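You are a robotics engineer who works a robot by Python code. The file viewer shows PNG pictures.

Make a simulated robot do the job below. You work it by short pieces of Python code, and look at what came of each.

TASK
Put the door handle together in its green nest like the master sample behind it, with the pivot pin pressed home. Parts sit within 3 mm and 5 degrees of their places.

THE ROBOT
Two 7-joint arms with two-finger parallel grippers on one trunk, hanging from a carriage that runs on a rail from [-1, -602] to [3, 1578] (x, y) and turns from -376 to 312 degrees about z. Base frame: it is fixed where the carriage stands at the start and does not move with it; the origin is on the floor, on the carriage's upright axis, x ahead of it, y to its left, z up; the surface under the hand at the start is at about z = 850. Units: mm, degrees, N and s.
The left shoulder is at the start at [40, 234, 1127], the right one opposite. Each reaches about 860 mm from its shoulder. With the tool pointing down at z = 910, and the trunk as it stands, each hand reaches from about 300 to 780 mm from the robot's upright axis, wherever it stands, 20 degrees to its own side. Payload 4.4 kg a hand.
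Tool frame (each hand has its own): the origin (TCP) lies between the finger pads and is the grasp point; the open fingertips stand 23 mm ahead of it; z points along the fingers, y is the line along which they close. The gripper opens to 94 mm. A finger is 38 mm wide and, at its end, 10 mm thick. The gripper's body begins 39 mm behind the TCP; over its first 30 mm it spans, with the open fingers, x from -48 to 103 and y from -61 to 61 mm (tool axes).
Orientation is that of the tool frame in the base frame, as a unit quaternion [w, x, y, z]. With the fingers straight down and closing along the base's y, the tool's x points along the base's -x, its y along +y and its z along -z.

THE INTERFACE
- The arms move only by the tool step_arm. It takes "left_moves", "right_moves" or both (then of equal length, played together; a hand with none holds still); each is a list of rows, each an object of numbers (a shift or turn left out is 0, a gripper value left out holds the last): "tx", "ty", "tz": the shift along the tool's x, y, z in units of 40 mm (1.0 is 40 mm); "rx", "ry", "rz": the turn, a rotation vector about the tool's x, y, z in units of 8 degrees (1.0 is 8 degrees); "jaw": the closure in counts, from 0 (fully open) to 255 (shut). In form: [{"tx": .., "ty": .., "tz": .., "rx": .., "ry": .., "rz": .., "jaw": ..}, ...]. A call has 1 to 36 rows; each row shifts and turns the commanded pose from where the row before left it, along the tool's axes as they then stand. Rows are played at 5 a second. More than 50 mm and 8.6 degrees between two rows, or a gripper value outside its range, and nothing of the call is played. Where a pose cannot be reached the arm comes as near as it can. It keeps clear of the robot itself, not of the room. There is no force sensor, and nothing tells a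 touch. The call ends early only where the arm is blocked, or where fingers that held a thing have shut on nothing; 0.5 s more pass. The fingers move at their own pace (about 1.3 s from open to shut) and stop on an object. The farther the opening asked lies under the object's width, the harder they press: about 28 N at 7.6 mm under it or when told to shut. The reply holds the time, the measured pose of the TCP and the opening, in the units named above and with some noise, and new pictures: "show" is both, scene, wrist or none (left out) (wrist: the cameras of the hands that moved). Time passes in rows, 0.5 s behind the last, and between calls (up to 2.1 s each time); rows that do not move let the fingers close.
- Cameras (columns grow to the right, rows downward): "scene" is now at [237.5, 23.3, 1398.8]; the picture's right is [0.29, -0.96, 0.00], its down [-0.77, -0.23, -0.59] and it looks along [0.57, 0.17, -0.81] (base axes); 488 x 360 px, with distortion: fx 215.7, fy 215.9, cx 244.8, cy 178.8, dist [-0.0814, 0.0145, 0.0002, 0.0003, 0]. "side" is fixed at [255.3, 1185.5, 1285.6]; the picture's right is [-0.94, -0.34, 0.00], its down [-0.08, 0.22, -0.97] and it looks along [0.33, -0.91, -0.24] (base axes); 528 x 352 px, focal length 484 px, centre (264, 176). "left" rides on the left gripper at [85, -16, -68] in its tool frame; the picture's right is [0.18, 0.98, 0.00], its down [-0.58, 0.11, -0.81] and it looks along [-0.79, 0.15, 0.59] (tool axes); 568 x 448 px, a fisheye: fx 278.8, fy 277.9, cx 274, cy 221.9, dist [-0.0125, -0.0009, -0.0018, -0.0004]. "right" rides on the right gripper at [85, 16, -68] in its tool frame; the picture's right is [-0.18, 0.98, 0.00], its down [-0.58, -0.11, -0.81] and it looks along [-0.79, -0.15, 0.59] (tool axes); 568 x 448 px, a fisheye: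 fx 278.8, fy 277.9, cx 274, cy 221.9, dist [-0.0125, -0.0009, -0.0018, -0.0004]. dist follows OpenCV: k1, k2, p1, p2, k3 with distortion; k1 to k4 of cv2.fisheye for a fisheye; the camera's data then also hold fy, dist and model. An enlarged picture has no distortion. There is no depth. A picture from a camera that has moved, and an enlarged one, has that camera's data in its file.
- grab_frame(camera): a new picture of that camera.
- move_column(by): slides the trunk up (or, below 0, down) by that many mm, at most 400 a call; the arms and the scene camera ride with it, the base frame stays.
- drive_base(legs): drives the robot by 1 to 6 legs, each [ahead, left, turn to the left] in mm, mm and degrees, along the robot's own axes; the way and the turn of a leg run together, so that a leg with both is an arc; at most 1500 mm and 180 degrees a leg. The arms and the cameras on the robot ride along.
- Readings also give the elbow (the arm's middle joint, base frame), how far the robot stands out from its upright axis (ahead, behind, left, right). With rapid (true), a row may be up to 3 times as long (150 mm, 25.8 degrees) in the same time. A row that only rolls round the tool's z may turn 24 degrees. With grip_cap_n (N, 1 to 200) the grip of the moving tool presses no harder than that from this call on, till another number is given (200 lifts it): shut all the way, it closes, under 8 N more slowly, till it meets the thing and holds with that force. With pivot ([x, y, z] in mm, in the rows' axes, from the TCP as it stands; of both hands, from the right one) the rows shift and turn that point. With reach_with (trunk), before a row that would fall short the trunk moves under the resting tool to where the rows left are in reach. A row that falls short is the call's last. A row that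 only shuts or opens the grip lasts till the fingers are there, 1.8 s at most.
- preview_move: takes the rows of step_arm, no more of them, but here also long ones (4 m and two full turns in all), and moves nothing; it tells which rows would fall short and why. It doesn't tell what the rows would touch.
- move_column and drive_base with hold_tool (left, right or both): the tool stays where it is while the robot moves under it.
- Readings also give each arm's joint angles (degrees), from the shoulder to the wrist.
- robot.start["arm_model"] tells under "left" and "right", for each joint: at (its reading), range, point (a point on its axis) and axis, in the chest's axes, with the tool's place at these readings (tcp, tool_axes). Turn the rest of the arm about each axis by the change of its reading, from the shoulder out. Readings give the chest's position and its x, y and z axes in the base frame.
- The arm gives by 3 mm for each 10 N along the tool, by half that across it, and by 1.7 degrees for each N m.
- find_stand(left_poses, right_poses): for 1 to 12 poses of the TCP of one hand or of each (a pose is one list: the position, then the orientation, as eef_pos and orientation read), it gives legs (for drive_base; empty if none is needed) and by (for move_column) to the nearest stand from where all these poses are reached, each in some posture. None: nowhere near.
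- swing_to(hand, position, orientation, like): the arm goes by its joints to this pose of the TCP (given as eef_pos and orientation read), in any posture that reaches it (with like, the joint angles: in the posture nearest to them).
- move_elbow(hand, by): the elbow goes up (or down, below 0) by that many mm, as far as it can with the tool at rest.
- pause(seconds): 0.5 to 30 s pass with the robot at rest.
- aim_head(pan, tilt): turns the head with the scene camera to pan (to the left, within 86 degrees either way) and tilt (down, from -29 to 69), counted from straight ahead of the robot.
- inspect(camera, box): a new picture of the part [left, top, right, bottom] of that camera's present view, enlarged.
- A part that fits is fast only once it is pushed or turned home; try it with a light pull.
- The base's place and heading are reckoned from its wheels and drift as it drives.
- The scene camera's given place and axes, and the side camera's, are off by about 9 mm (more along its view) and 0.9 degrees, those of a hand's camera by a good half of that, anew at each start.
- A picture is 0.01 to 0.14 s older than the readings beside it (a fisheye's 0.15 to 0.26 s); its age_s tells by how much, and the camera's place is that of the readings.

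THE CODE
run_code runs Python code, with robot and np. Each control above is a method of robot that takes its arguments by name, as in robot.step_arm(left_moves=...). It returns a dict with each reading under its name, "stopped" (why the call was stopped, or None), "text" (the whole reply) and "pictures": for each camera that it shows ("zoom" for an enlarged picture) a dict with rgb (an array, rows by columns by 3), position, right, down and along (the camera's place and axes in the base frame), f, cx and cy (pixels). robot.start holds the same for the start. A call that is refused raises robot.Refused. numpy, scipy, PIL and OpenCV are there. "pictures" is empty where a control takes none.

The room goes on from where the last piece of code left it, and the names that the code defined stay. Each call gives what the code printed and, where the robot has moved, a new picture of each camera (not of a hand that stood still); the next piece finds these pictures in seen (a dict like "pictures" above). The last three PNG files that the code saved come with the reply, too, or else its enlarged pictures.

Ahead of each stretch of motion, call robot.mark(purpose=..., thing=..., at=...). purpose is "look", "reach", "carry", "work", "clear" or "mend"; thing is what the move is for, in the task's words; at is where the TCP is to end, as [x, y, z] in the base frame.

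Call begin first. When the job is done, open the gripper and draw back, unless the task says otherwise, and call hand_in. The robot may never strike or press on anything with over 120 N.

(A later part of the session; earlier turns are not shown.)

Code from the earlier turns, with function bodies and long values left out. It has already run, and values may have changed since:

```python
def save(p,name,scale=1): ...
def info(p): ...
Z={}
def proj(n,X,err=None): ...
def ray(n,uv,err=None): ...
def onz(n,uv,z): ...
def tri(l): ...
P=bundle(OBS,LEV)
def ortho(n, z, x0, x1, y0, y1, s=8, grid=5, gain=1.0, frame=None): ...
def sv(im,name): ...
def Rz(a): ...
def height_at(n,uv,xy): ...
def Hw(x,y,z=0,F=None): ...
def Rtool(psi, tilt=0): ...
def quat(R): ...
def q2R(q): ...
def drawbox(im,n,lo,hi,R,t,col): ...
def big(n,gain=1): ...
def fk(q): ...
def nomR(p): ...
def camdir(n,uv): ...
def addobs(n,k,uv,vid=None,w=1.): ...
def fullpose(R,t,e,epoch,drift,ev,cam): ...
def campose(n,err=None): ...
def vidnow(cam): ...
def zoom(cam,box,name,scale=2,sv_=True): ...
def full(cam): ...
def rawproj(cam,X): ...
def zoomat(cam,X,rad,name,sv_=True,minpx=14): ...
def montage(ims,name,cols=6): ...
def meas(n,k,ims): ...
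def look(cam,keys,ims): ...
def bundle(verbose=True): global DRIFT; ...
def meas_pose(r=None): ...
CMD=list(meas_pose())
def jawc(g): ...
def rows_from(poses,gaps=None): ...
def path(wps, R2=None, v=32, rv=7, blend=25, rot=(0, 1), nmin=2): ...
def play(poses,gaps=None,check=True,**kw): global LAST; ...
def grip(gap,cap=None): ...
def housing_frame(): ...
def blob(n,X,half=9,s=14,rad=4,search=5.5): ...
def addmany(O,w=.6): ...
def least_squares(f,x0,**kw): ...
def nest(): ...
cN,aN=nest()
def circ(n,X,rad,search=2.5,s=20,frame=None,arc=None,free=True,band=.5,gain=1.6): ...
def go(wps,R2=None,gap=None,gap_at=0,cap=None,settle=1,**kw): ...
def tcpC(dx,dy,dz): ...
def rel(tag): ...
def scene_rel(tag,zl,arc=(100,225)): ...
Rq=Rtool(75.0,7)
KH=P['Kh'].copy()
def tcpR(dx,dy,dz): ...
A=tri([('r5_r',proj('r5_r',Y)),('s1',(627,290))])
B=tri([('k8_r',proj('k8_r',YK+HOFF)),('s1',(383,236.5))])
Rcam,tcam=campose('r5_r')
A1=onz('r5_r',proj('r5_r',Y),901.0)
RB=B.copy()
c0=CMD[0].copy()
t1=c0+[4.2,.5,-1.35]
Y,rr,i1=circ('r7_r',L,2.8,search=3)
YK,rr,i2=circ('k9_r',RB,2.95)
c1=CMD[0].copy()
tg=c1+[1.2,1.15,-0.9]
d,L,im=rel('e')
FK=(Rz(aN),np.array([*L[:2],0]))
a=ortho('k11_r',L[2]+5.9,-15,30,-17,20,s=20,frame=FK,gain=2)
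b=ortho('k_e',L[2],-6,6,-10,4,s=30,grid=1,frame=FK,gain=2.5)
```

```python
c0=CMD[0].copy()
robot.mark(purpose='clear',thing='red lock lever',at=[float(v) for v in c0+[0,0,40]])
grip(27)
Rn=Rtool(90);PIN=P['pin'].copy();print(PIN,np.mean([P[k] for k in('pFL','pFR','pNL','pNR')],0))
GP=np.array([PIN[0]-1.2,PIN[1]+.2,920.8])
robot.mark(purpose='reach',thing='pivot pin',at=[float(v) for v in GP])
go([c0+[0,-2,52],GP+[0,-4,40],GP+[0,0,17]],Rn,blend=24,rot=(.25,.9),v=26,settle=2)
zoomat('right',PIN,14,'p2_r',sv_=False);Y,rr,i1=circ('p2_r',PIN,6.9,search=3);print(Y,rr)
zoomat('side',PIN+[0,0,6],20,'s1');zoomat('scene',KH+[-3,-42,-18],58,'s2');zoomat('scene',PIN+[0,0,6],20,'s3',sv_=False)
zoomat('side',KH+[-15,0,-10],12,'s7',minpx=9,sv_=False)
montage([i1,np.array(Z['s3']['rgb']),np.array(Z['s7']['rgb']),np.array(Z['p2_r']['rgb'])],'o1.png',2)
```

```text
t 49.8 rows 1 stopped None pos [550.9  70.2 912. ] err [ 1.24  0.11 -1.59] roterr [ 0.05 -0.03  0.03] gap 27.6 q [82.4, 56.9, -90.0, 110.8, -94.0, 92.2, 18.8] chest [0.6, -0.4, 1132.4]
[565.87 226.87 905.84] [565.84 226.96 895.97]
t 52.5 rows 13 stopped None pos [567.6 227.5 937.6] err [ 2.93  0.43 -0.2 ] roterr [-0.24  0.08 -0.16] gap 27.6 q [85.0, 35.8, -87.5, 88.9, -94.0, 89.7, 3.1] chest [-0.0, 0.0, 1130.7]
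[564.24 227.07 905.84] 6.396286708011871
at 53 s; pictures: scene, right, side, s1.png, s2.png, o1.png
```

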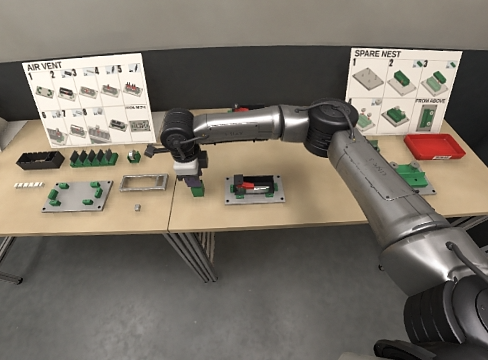

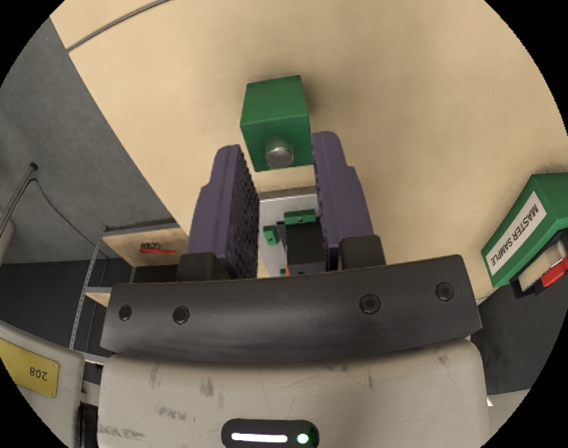

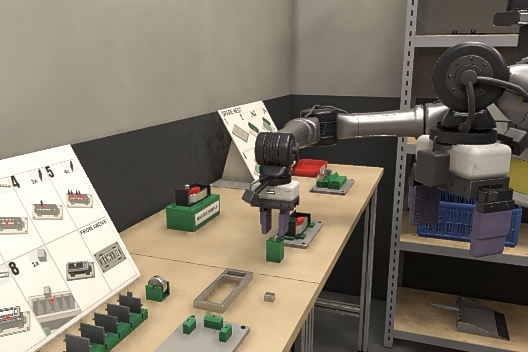

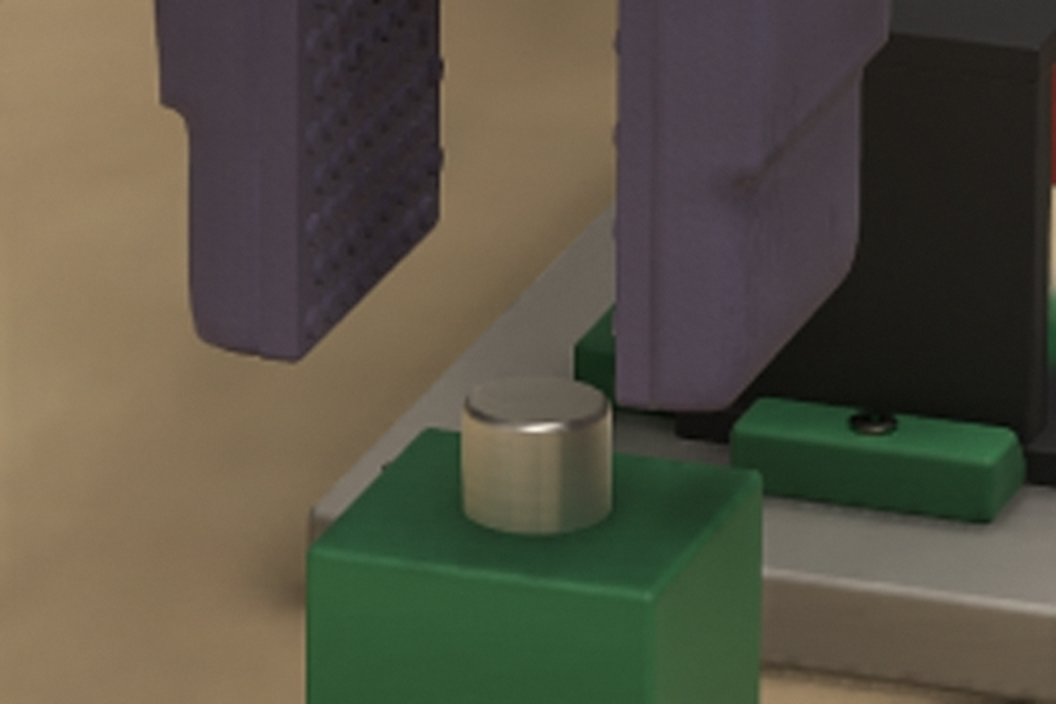

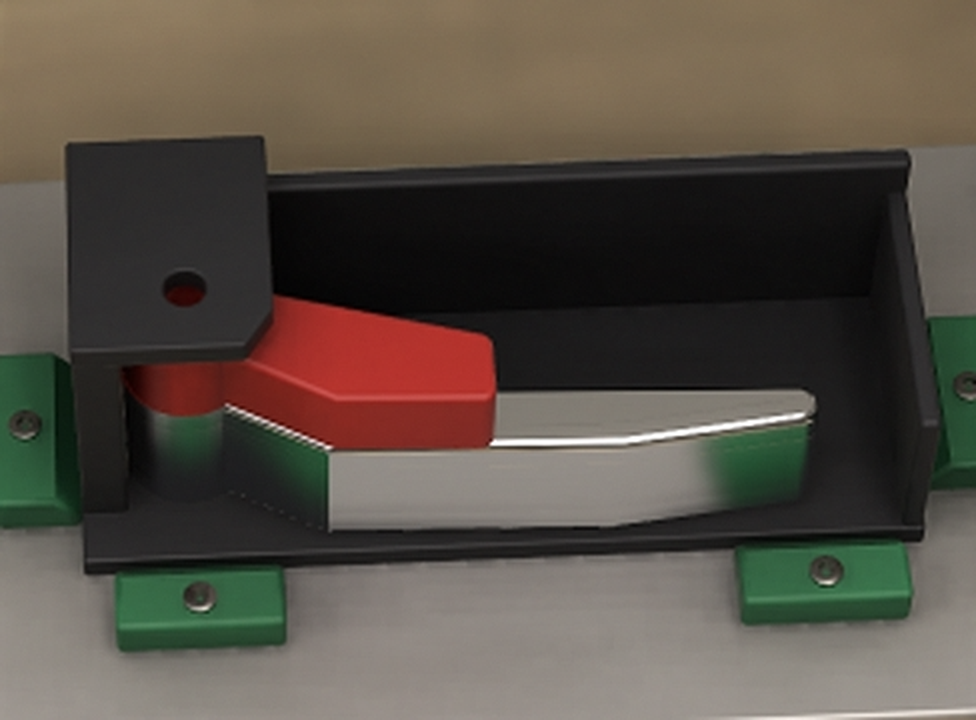

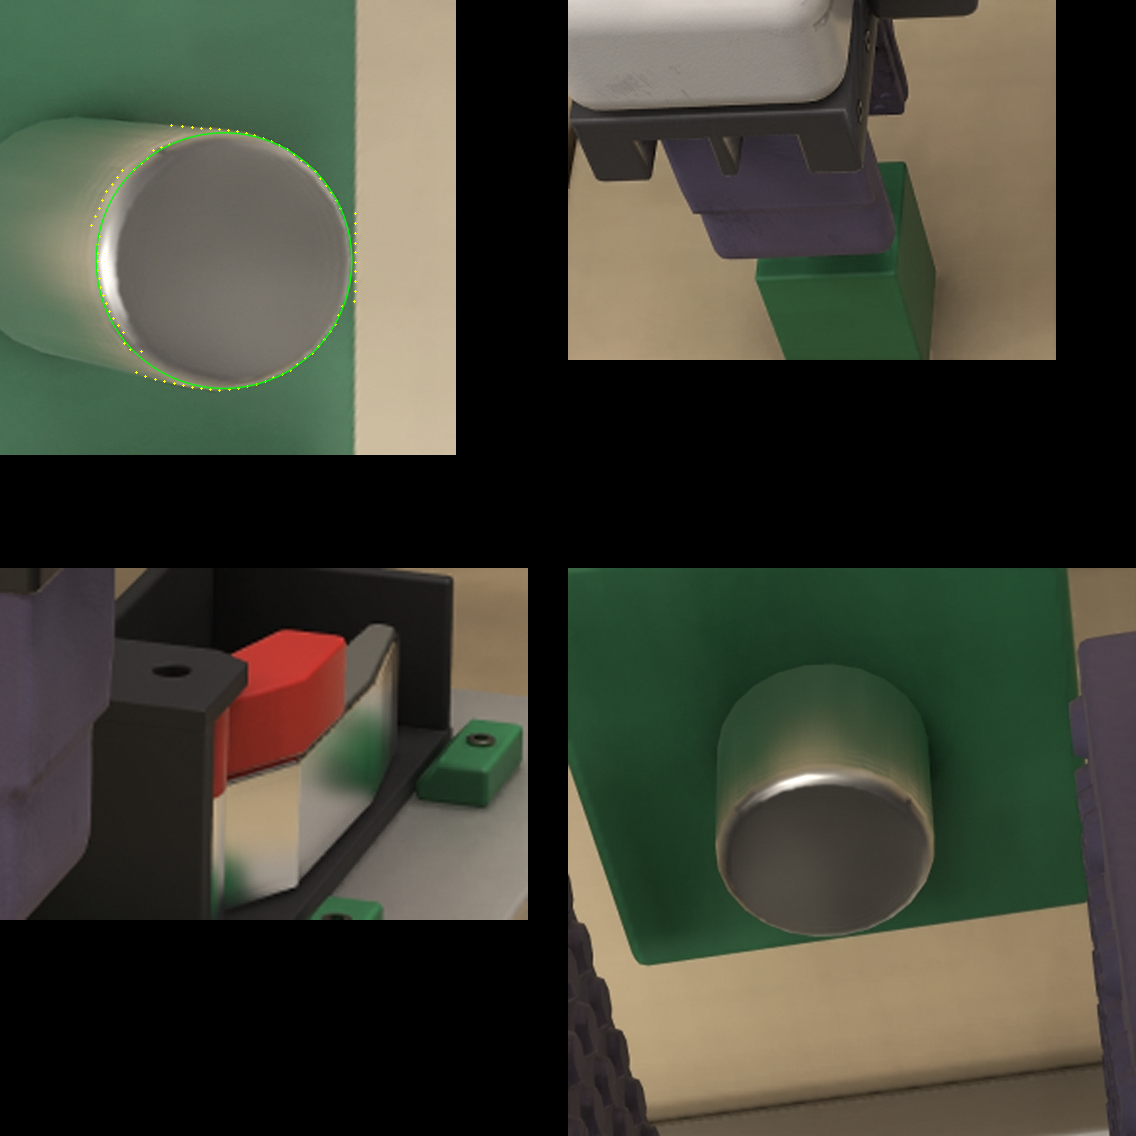

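```python
def tcp_from_cam(n):
    R=nomR(Z[n]);Rct=q2R(robot.start['right_orientation']).T@nomR(robot.start['pictures']['right']);Rt=R@Rct.T
    return np.array(Z[n]['position'])-Rt@[85.4,15.7,-69],Rt
print(tcp_from_cam('p2_r')[0]-Y)
GP=CMD[0]+[-1.0,-0.1,-16.0]
robot.mark(purpose='reach',thing='pivot pin',at=[float(v) for v in GP])
go([GP],v=8,settle=0)
grip(0);zoomat('side',PIN+[0,0,6],20,'s1');zoomat('right',PIN,14,'p3_r',sv_=False)
robot.mark(purpose='carry',thing='pivot pin',at=[float(KH[0]),float(KH[1]),float(GP[2]+9)])
go([GP+[0,0,62]],v=16,settle=1)
zoomat('side',PIN+[0,0,28],38,'s2');zoomat('right',PIN+[0,0,36],26,'p4_r')
```

```text
[ 1.91  0.87 30.55]
t 53.5 rows 3 stopped None pos [565.8 227.2 920.5] err [ 2.13  0.23 -1.3 ] roterr [-0.24  0.08 -0.16] gap 27.6 q [83.5, 35.7, -88.0, 88.8, -95.2, 88.3, 3.1] chest [-0.0, -0.1, 1130.7]
t 54.3 rows 1 stopped None pos [565.8 227.2 920.4] err [ 2.13  0.23 -1.4 ] roterr [-0.24  0.08 -0.16] gap 11.2 q [83.5, 35.7, -88.1, 88.8, -95.2, 88.3, 3.1] chest [-0.0, -0.1, 1130.7]
t 55.7 rows 6 stopped None pos [565.5 226.9 983.1] err [ 1.83 -0.07 -0.7 ] roterr [-0.24  0.08 -0.16] gap 11.2 q [88.4, 35.9, -85.5, 89.4, -91.3, 93.9, 3.4] chest [-0.0, -0.1, 1130.7]
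at 56 s; pictures: scene, right, side, s1.png, s2.png, p4_r.png
```

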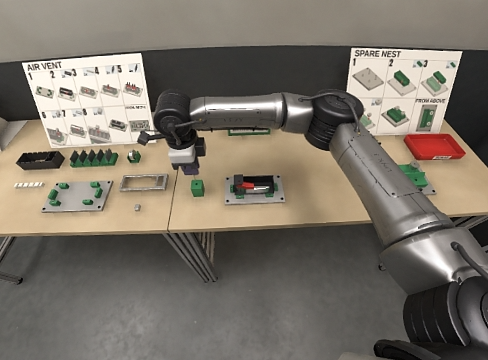

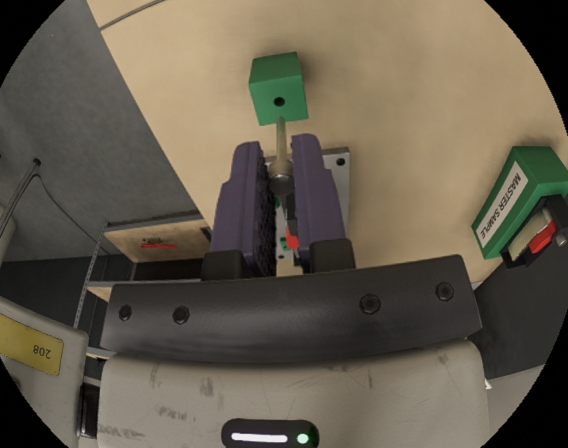

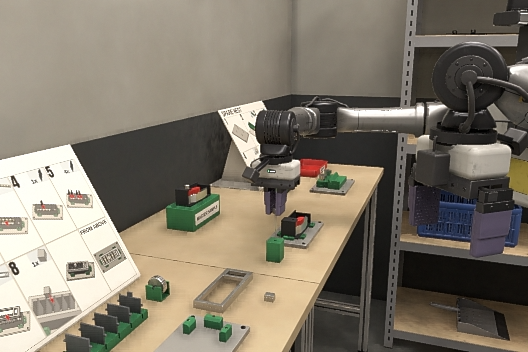

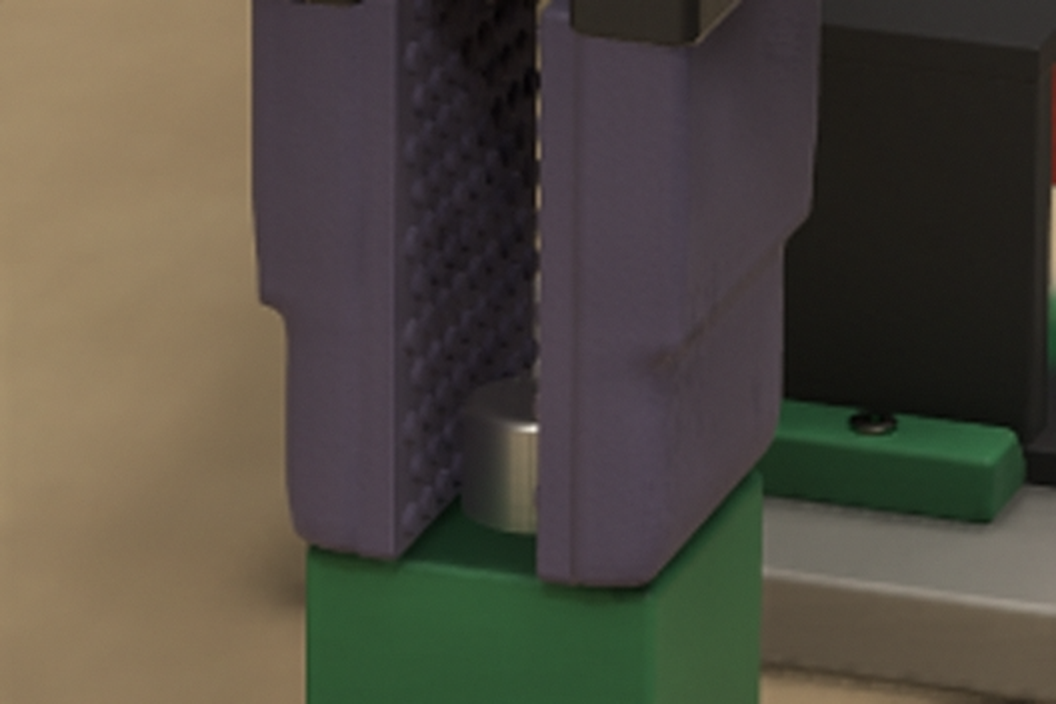

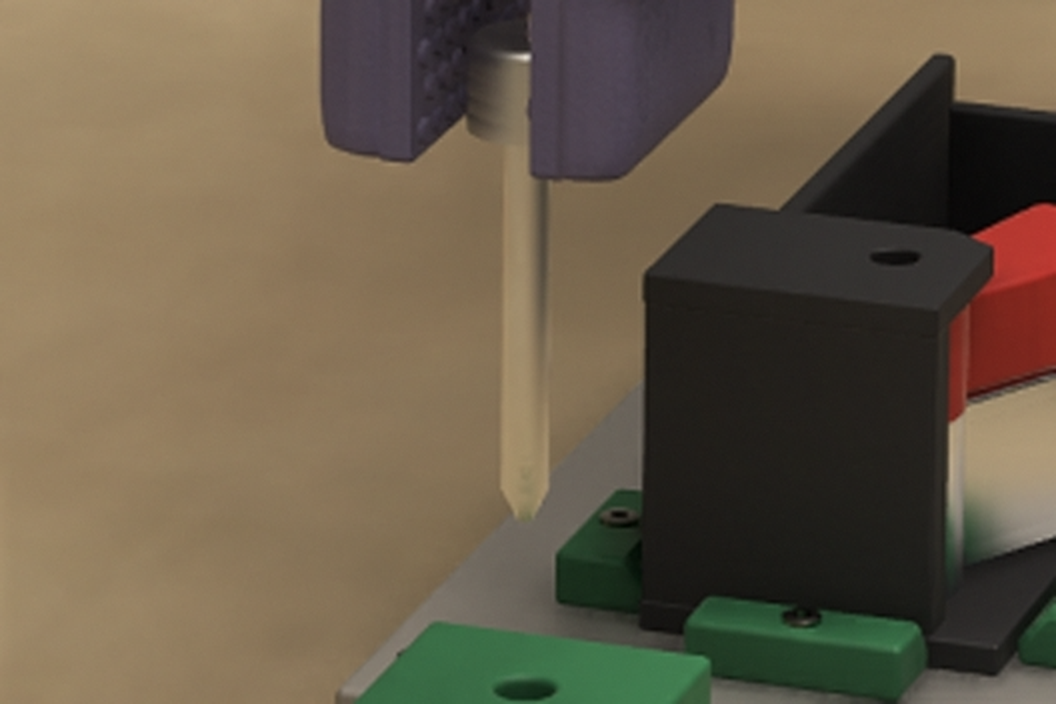

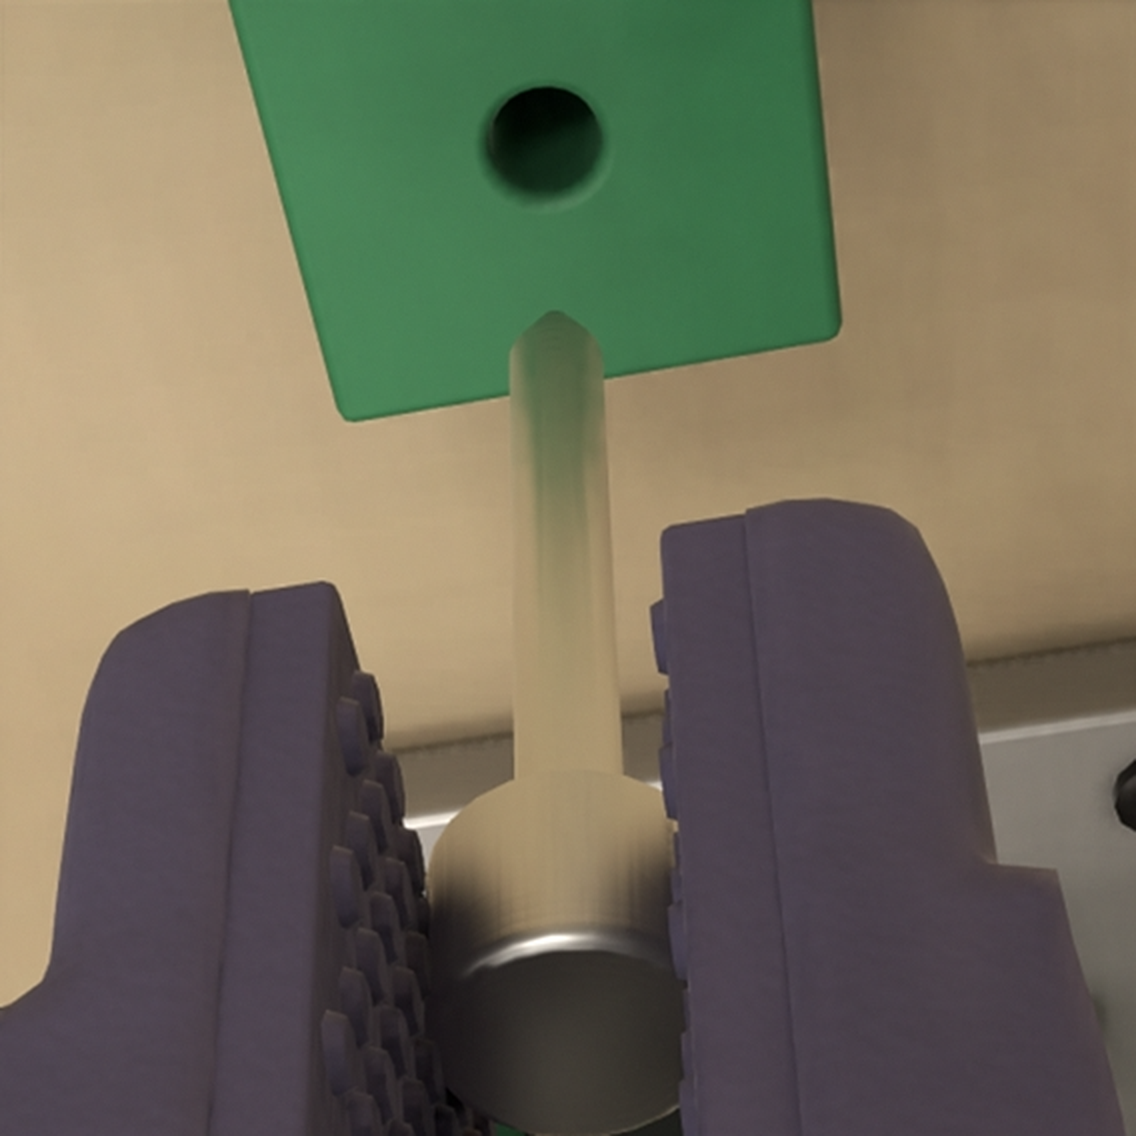

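```python
tip=tri([('s2',(524.5,517)),('p4_r',(555,326))]);sh=tri([('s2',(526,689)),('p4_r',(546,146))]);hd=tri([('s2',(527,40)),('p4_r',(571,1033))]);print(tip,sh,hd,hd-tip)
KH=np.array([561.9,101.25,904.7]);d=KH+[0,0,3]-tip;tg=CMD[0]+d+[.3,0,0];print(d)
robot.mark(purpose='carry',thing='pivot pin',at=[float(v) for v in tg+[0,0,-46]])
go([tg+[0,8,5],tg],v=26,blend=15,settle=2)
zoomat('side',KH+[0,0,22],26,'s1');zoomat('right',KH+[0,0,10],18,'p5_r');zoomat('scene',KH+[0,0,12],20,'s2')
```

```text
[566.14 225.08 914.91] [565.9  224.47 895.35] [566.08 225.72 968.15] [-0.06  0.64 53.23]
[  -4.24 -123.83   -7.21]
t 57.9 rows 9 stopped None pos [561.2 103.5 975.7] err [ 1.46  0.37 -0.89] roterr [-0.24  0.08 -0.16] gap 11.2 q [86.6, 54.9, -85.1, 108.8, -91.2, 92.9, 3.9] chest [-0.6, 0.3, 1135.6]
at 58 s; pictures: scene, right, side, s1.png, p5_r.png, s2.png
```

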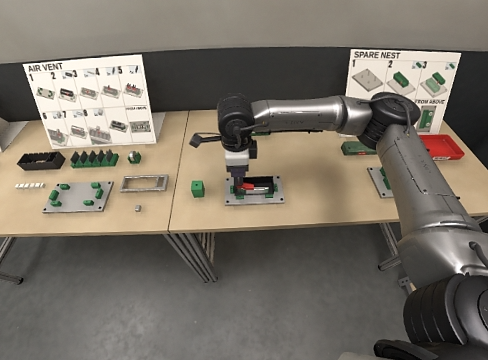

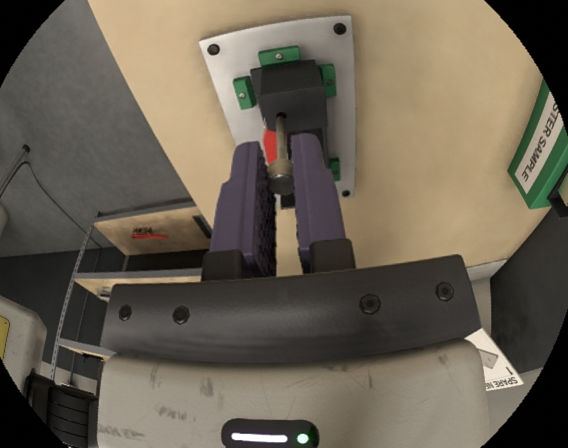

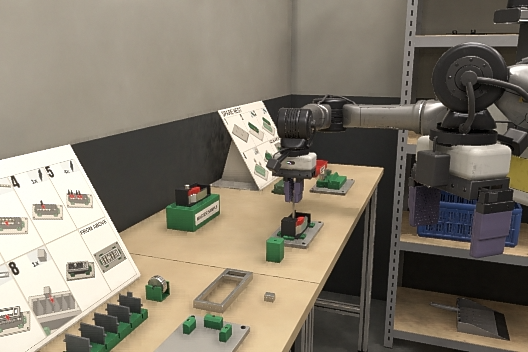

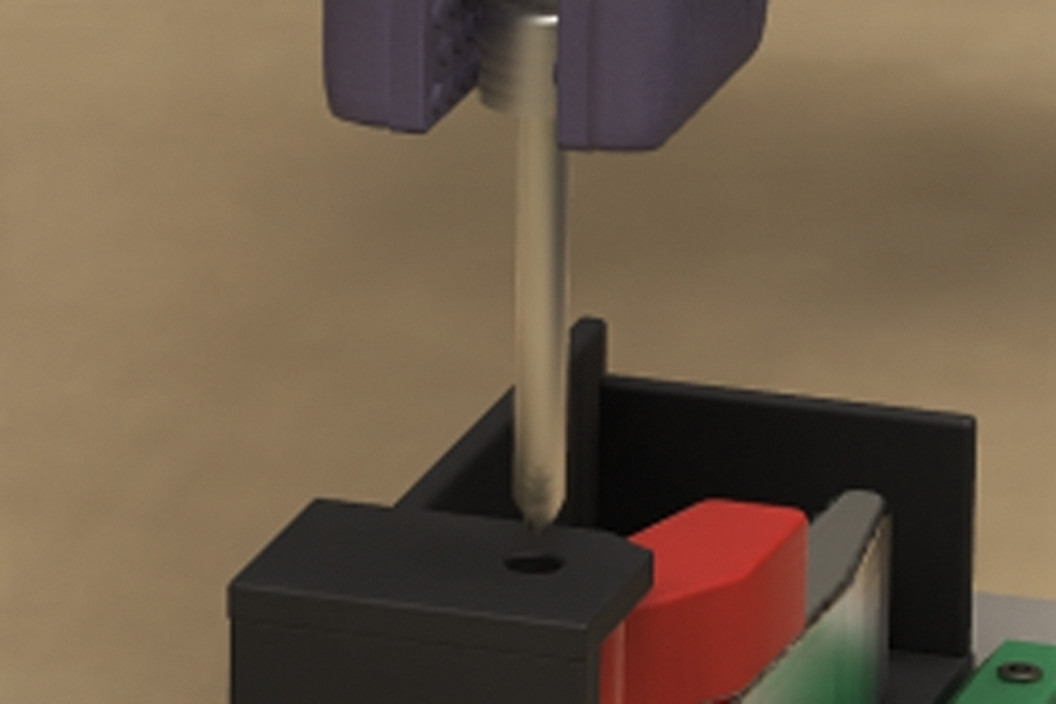

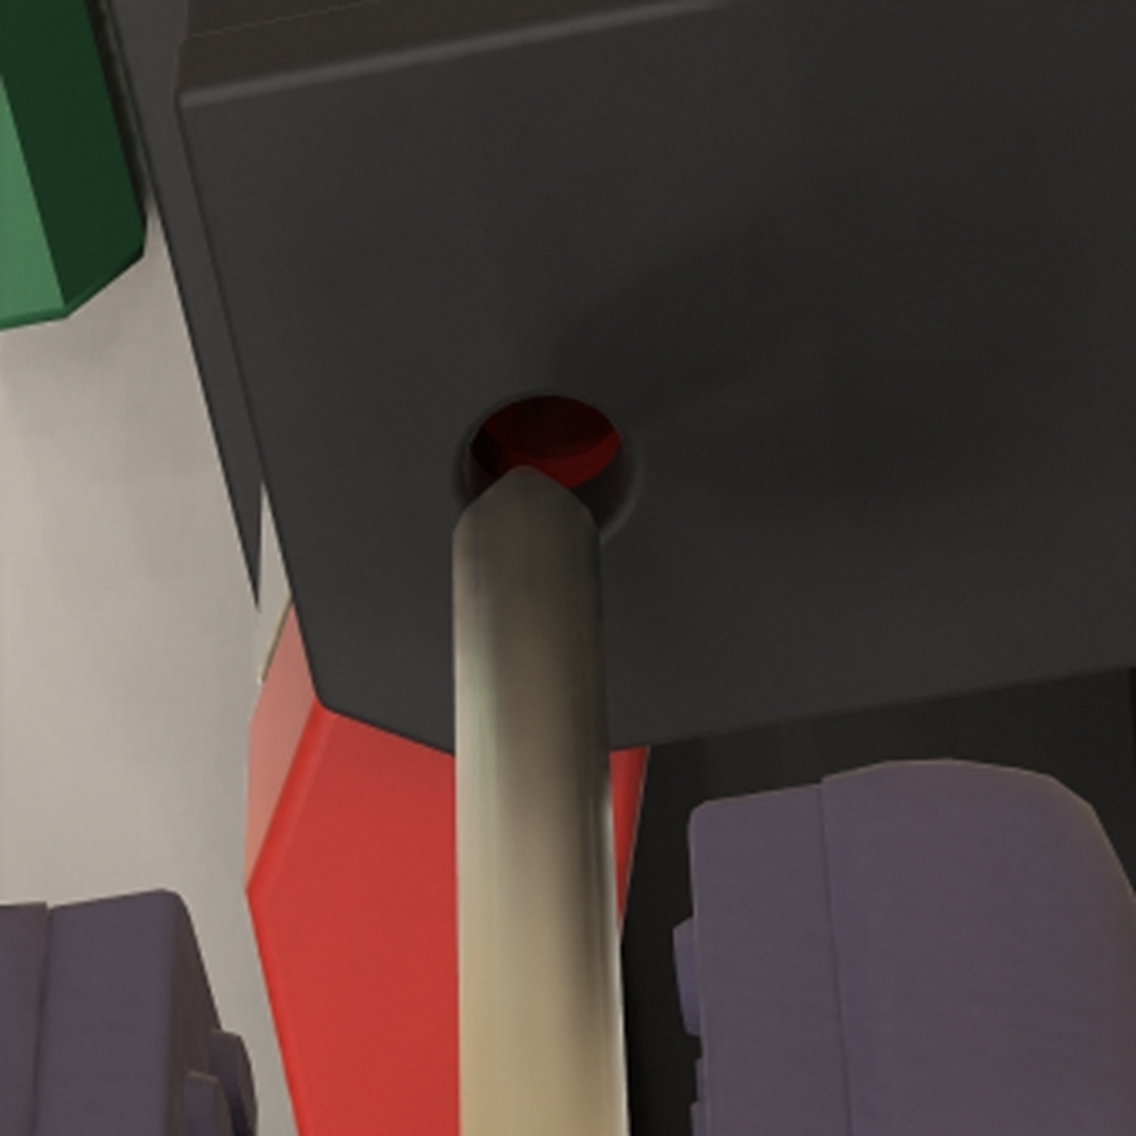

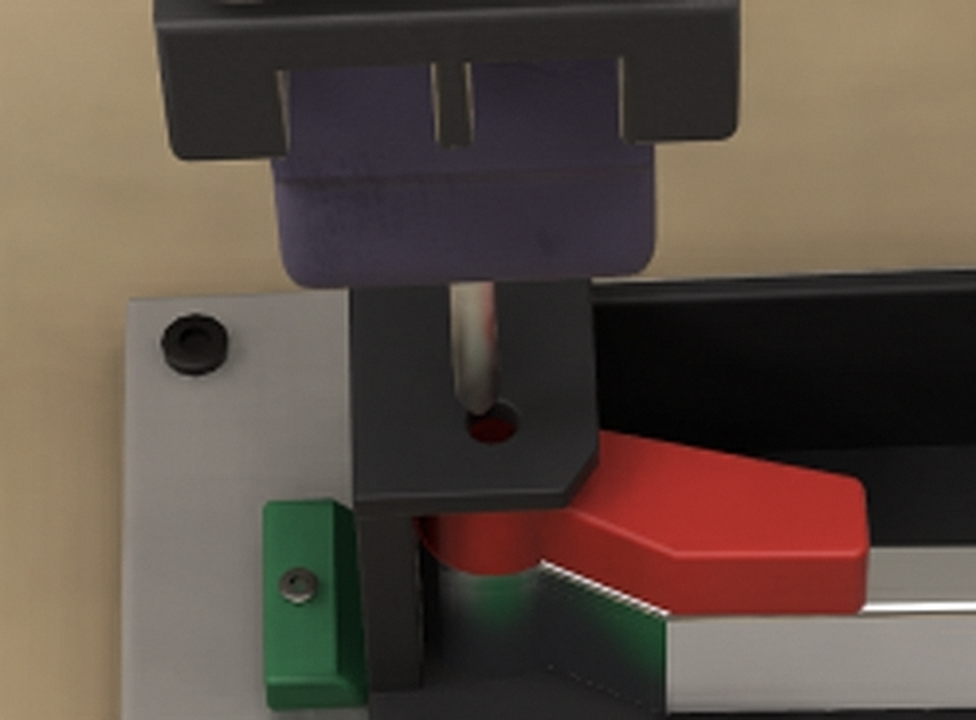

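```python
def plane(n,a,b):
    t,d1=ray(n,a);_,d2=ray(n,b);m=np.cross(d1,d2);return m/np.linalg.norm(m),t
obs=[('s1',(539,490),(542.3,160),(533,563)),('p5_r',(526.5,550),(544.5,1130),(550,468)),('s2',(476.5,380),(473,290),(492,421))]
A_=[];b_=[];c_=[]
for n,a,b,h in obs:
    m,t=plane(n,a,b);tt,dd=ray(n,h);Hh_=tt+dd*np.dot(KH-tt,dd)
    A_.append(m[:2]);b_.append(np.dot(m,t-Hh_));c_.append(-m[2]);print(n,m,Hh_,b_[-1],np.degrees(c_[-1]))
off=np.linalg.lstsq(np.array(A_),b_,rcond=None)[0];lean=np.linalg.lstsq(np.array(A_),c_,rcond=None)[0]
print('pin minus hole',off,'lean deg',np.degrees(lean),np.array(A_)@off-b_)
tip=tri([('s1',(539,532)),('p5_r',(525,492)),('s2',(478,408))]);hole=tri([(o[0],o[3]) for o in obs]);print(tip,hole,tip-hole)
```

```text
s1 [-0.96 -0.28  0.01] [561.84 101.23 904.71] 0.5085304946897614 -0.3981185324757748
p5_r [-0.99  0.14  0.  ] [561.55 100.04 905.49] 0.9189602885344029 -0.14381125462100902
s2 [-0.   -1.   -0.01] [562.07 101.16 904.82] -1.5733092320919915 0.34488643735611896
pin minus hole [-0.84  1.52] lean deg [ 0.29 -0.27] [-0.13  0.12  0.05]
[560.96 102.22 908.79] [561.77 100.71 905.08] [-0.81  1.5   3.71]
at 58 s; pictures: none, as the robot has not moved
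```

```python
c0=CMD[0].copy();top=c0+[.85,-1.5,0];ZHOME=c0[2]-46.7
robot.mark(purpose='work',thing='pivot pin',at=[float(top[0]),float(top[1]),float(ZHOME)])
play([(top+[0,0,z],Rn) for z in(-.8,-2.2,-4.5,-7.5,-11,-14.5,-18,-18)])
zoomat('side',KH+[0,0,8],26,'s1');zoomat('right',KH+[0,0,6],18,'p6_r');zoomat('scene',KH+[0,0,0],20,'s2')
```

```text
t 59.7 rows 8 stopped None pos [561.7 102.  956.6] err [ 1.11  0.37 -1.99] roterr [-0.24  0.08 -0.16] gap 11.2 q [84.7, 55.1, -85.8, 108.7, -92.9, 91.1, 3.6] chest [-0.4, 0.5, 1135.6]
at 60 s; pictures: scene, right, side, s1.png, p6_r.png, s2.png
```

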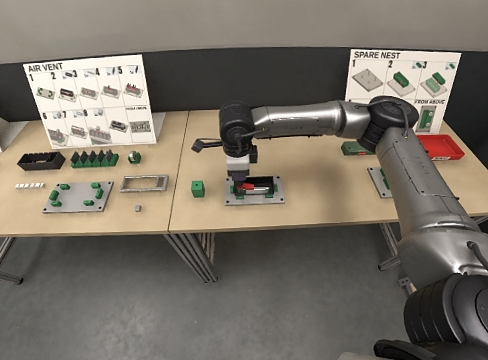

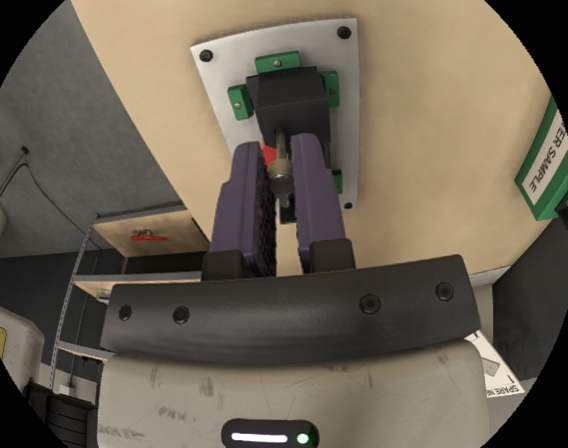

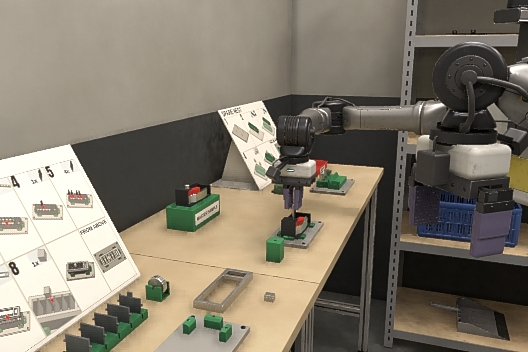

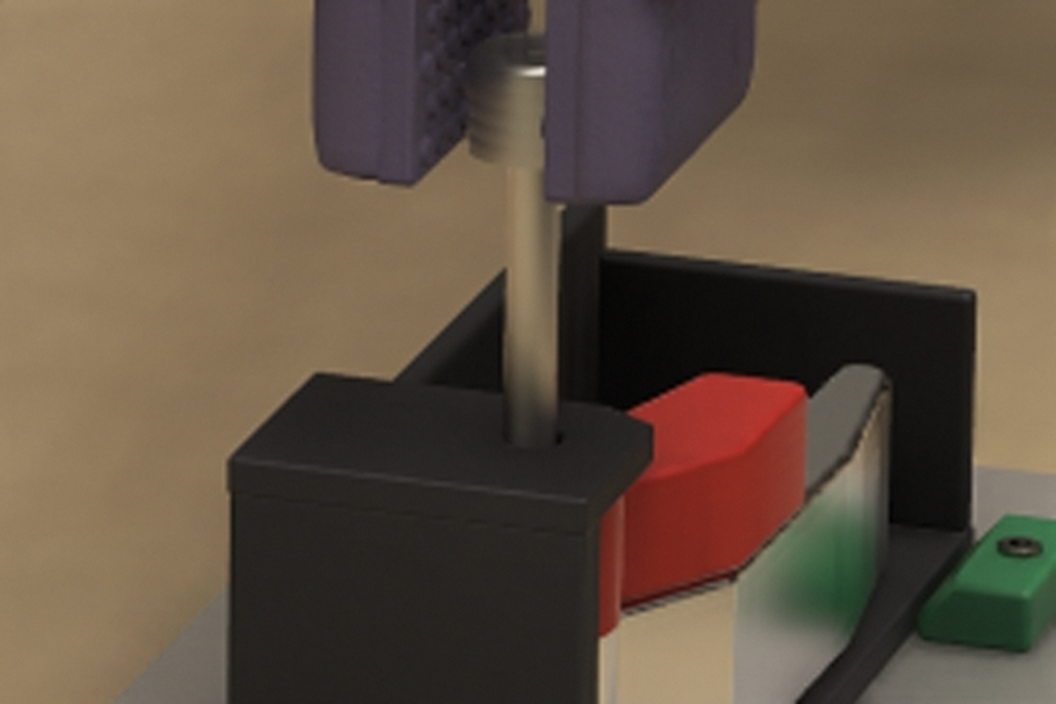

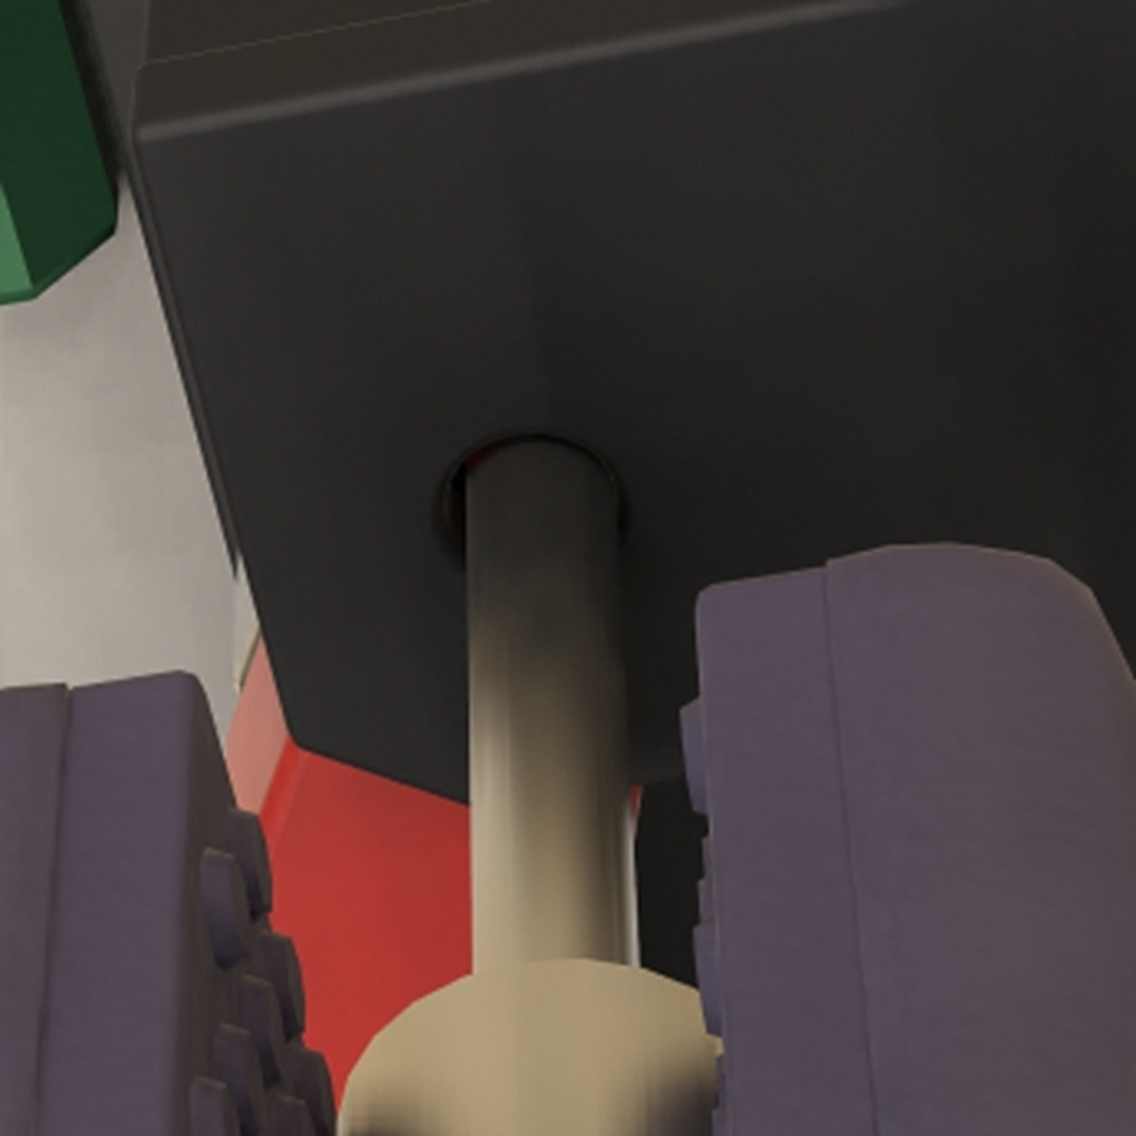

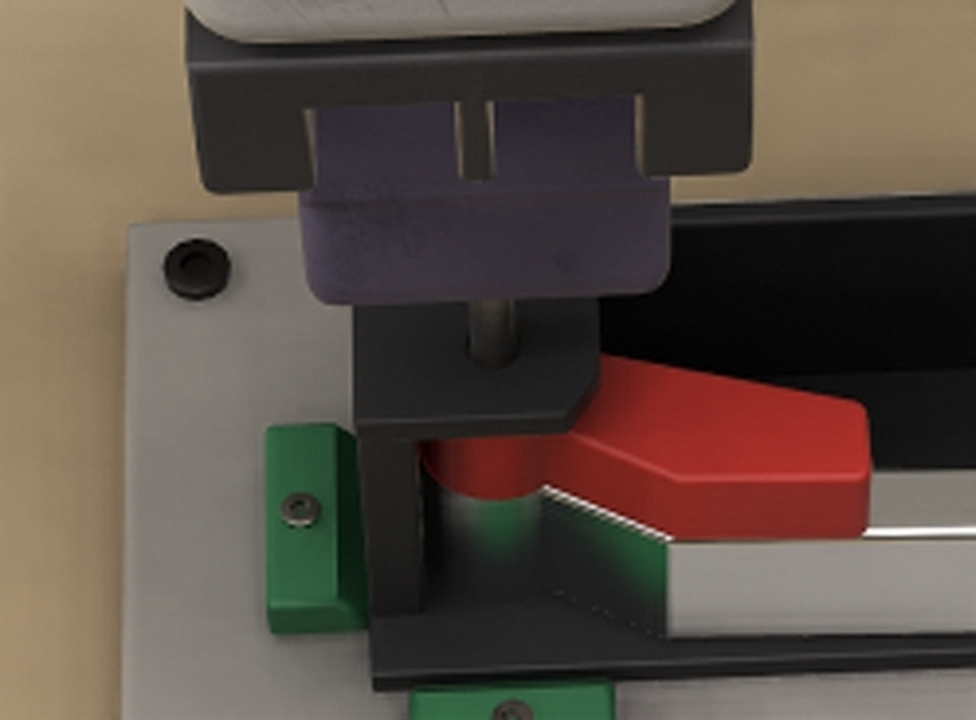

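```python
c1=CMD[0]+[-.25,0,0]
robot.mark(purpose='work',thing='pivot pin',at=[float(c1[0]),float(c1[1]),float(ZHOME)])
play([(c1+[0,0,z],Rn) for z in(-2.5,-5.5,-9,-13,-17,-21,-24,-26.5,-28,-29,-29)])
def pinshots(tag):
    zoom('side',[277,199,316,236],'ps_'+tag);zoomat('right',KH+[0,0,5],14,'pr_'+tag);print('tcp by camera',tcp_from_cam('pr_'+tag)[0],'cmd',CMD[0])
print(tcp_from_cam('p5_r')[0],tcp_from_cam('p6_r')[0])
pinshots('a')
```

```text
t 62.1 rows 11 stopped None pos [562.6 102.1 933.8] err [2.26 0.47 4.21] roterr [-0.08  0.08 -0.32] gap 11.2 q [82.2, 55.0, -86.5, 108.4, -95.0, 88.8, 3.3] chest [-0.1, 0.7, 1135.7]
[561.64 102.15 974.75] [561.95 100.55 956.97]
tcp by camera [562.55 100.79 932.35] cmd [560.34 101.63 929.59]
at 62 s; pictures: scene, right, side, ps_a.png, pr_a.png
```

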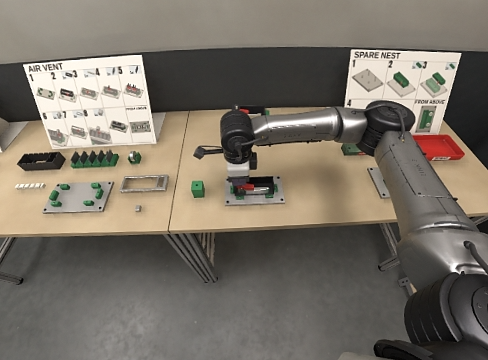

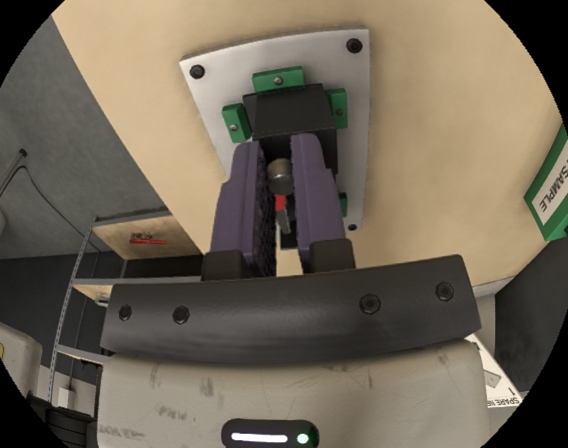

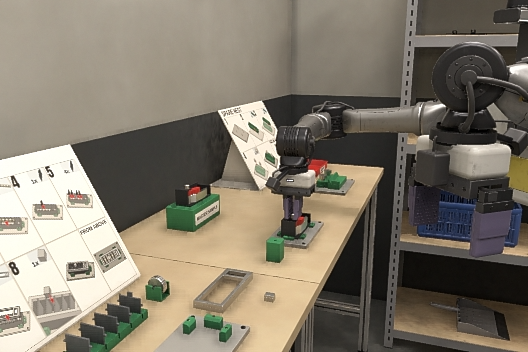

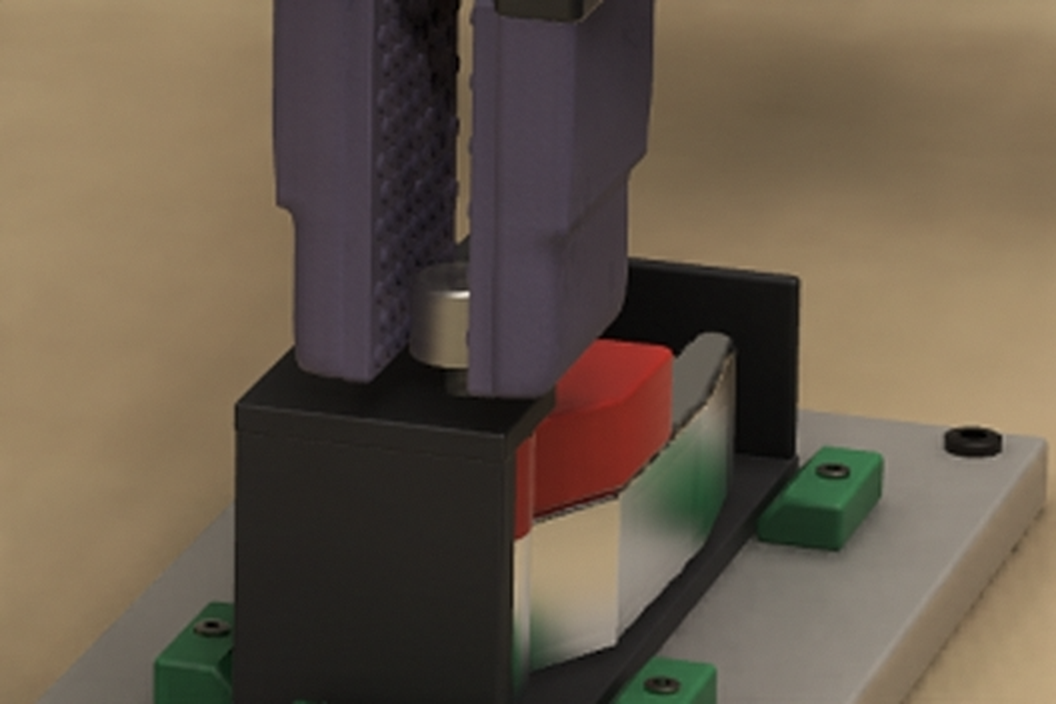

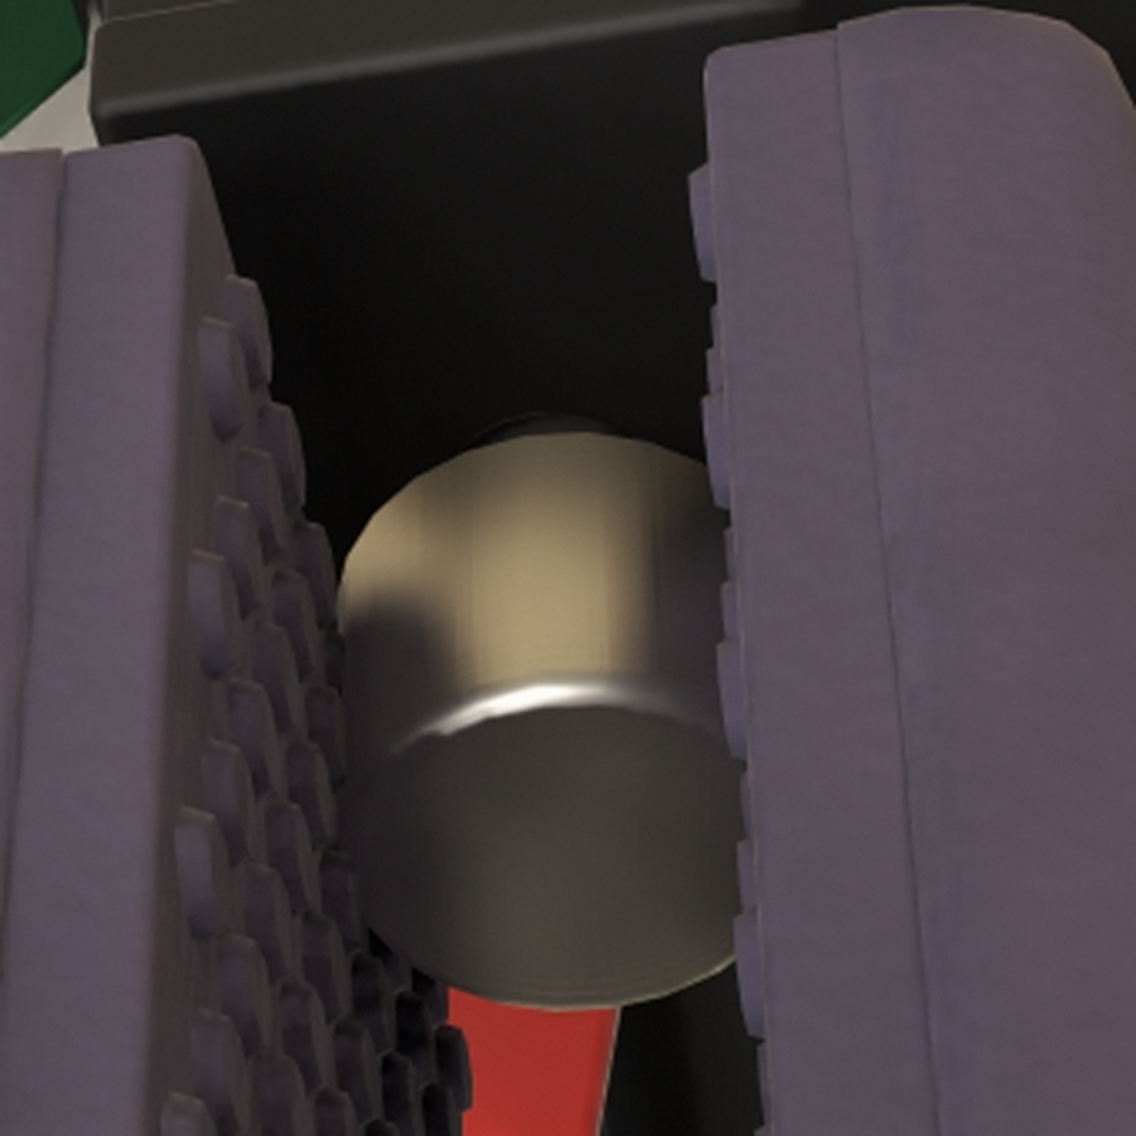

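```python
c2=CMD[0].copy()
robot.mark(purpose='work',thing='pivot pin',at=[float(c2[0]),float(c2[1]),float(ZHOME-1)])
play([(c2+[-.03*abs(z),0,z],Rn) for z in(-1.3,-2.6,-4,-5.4,-6.8,-8,-8)])
pinshots('b')
```

```text
t 63.8 rows 7 stopped None pos [563.3 102.3 927.5] err [3.2  0.67 5.91] roterr [-0.08  0.08 -0.32] gap 11.3 q [81.7, 54.9, -86.7, 108.3, -95.5, 88.3, 3.3] chest [1.0, -0.0, 1135.1]
tcp by camera [563.32 102.29 927.34] cmd [560.1  101.63 921.59]
at 64 s; pictures: scene, right, side, ps_b.png, pr_b.png
```

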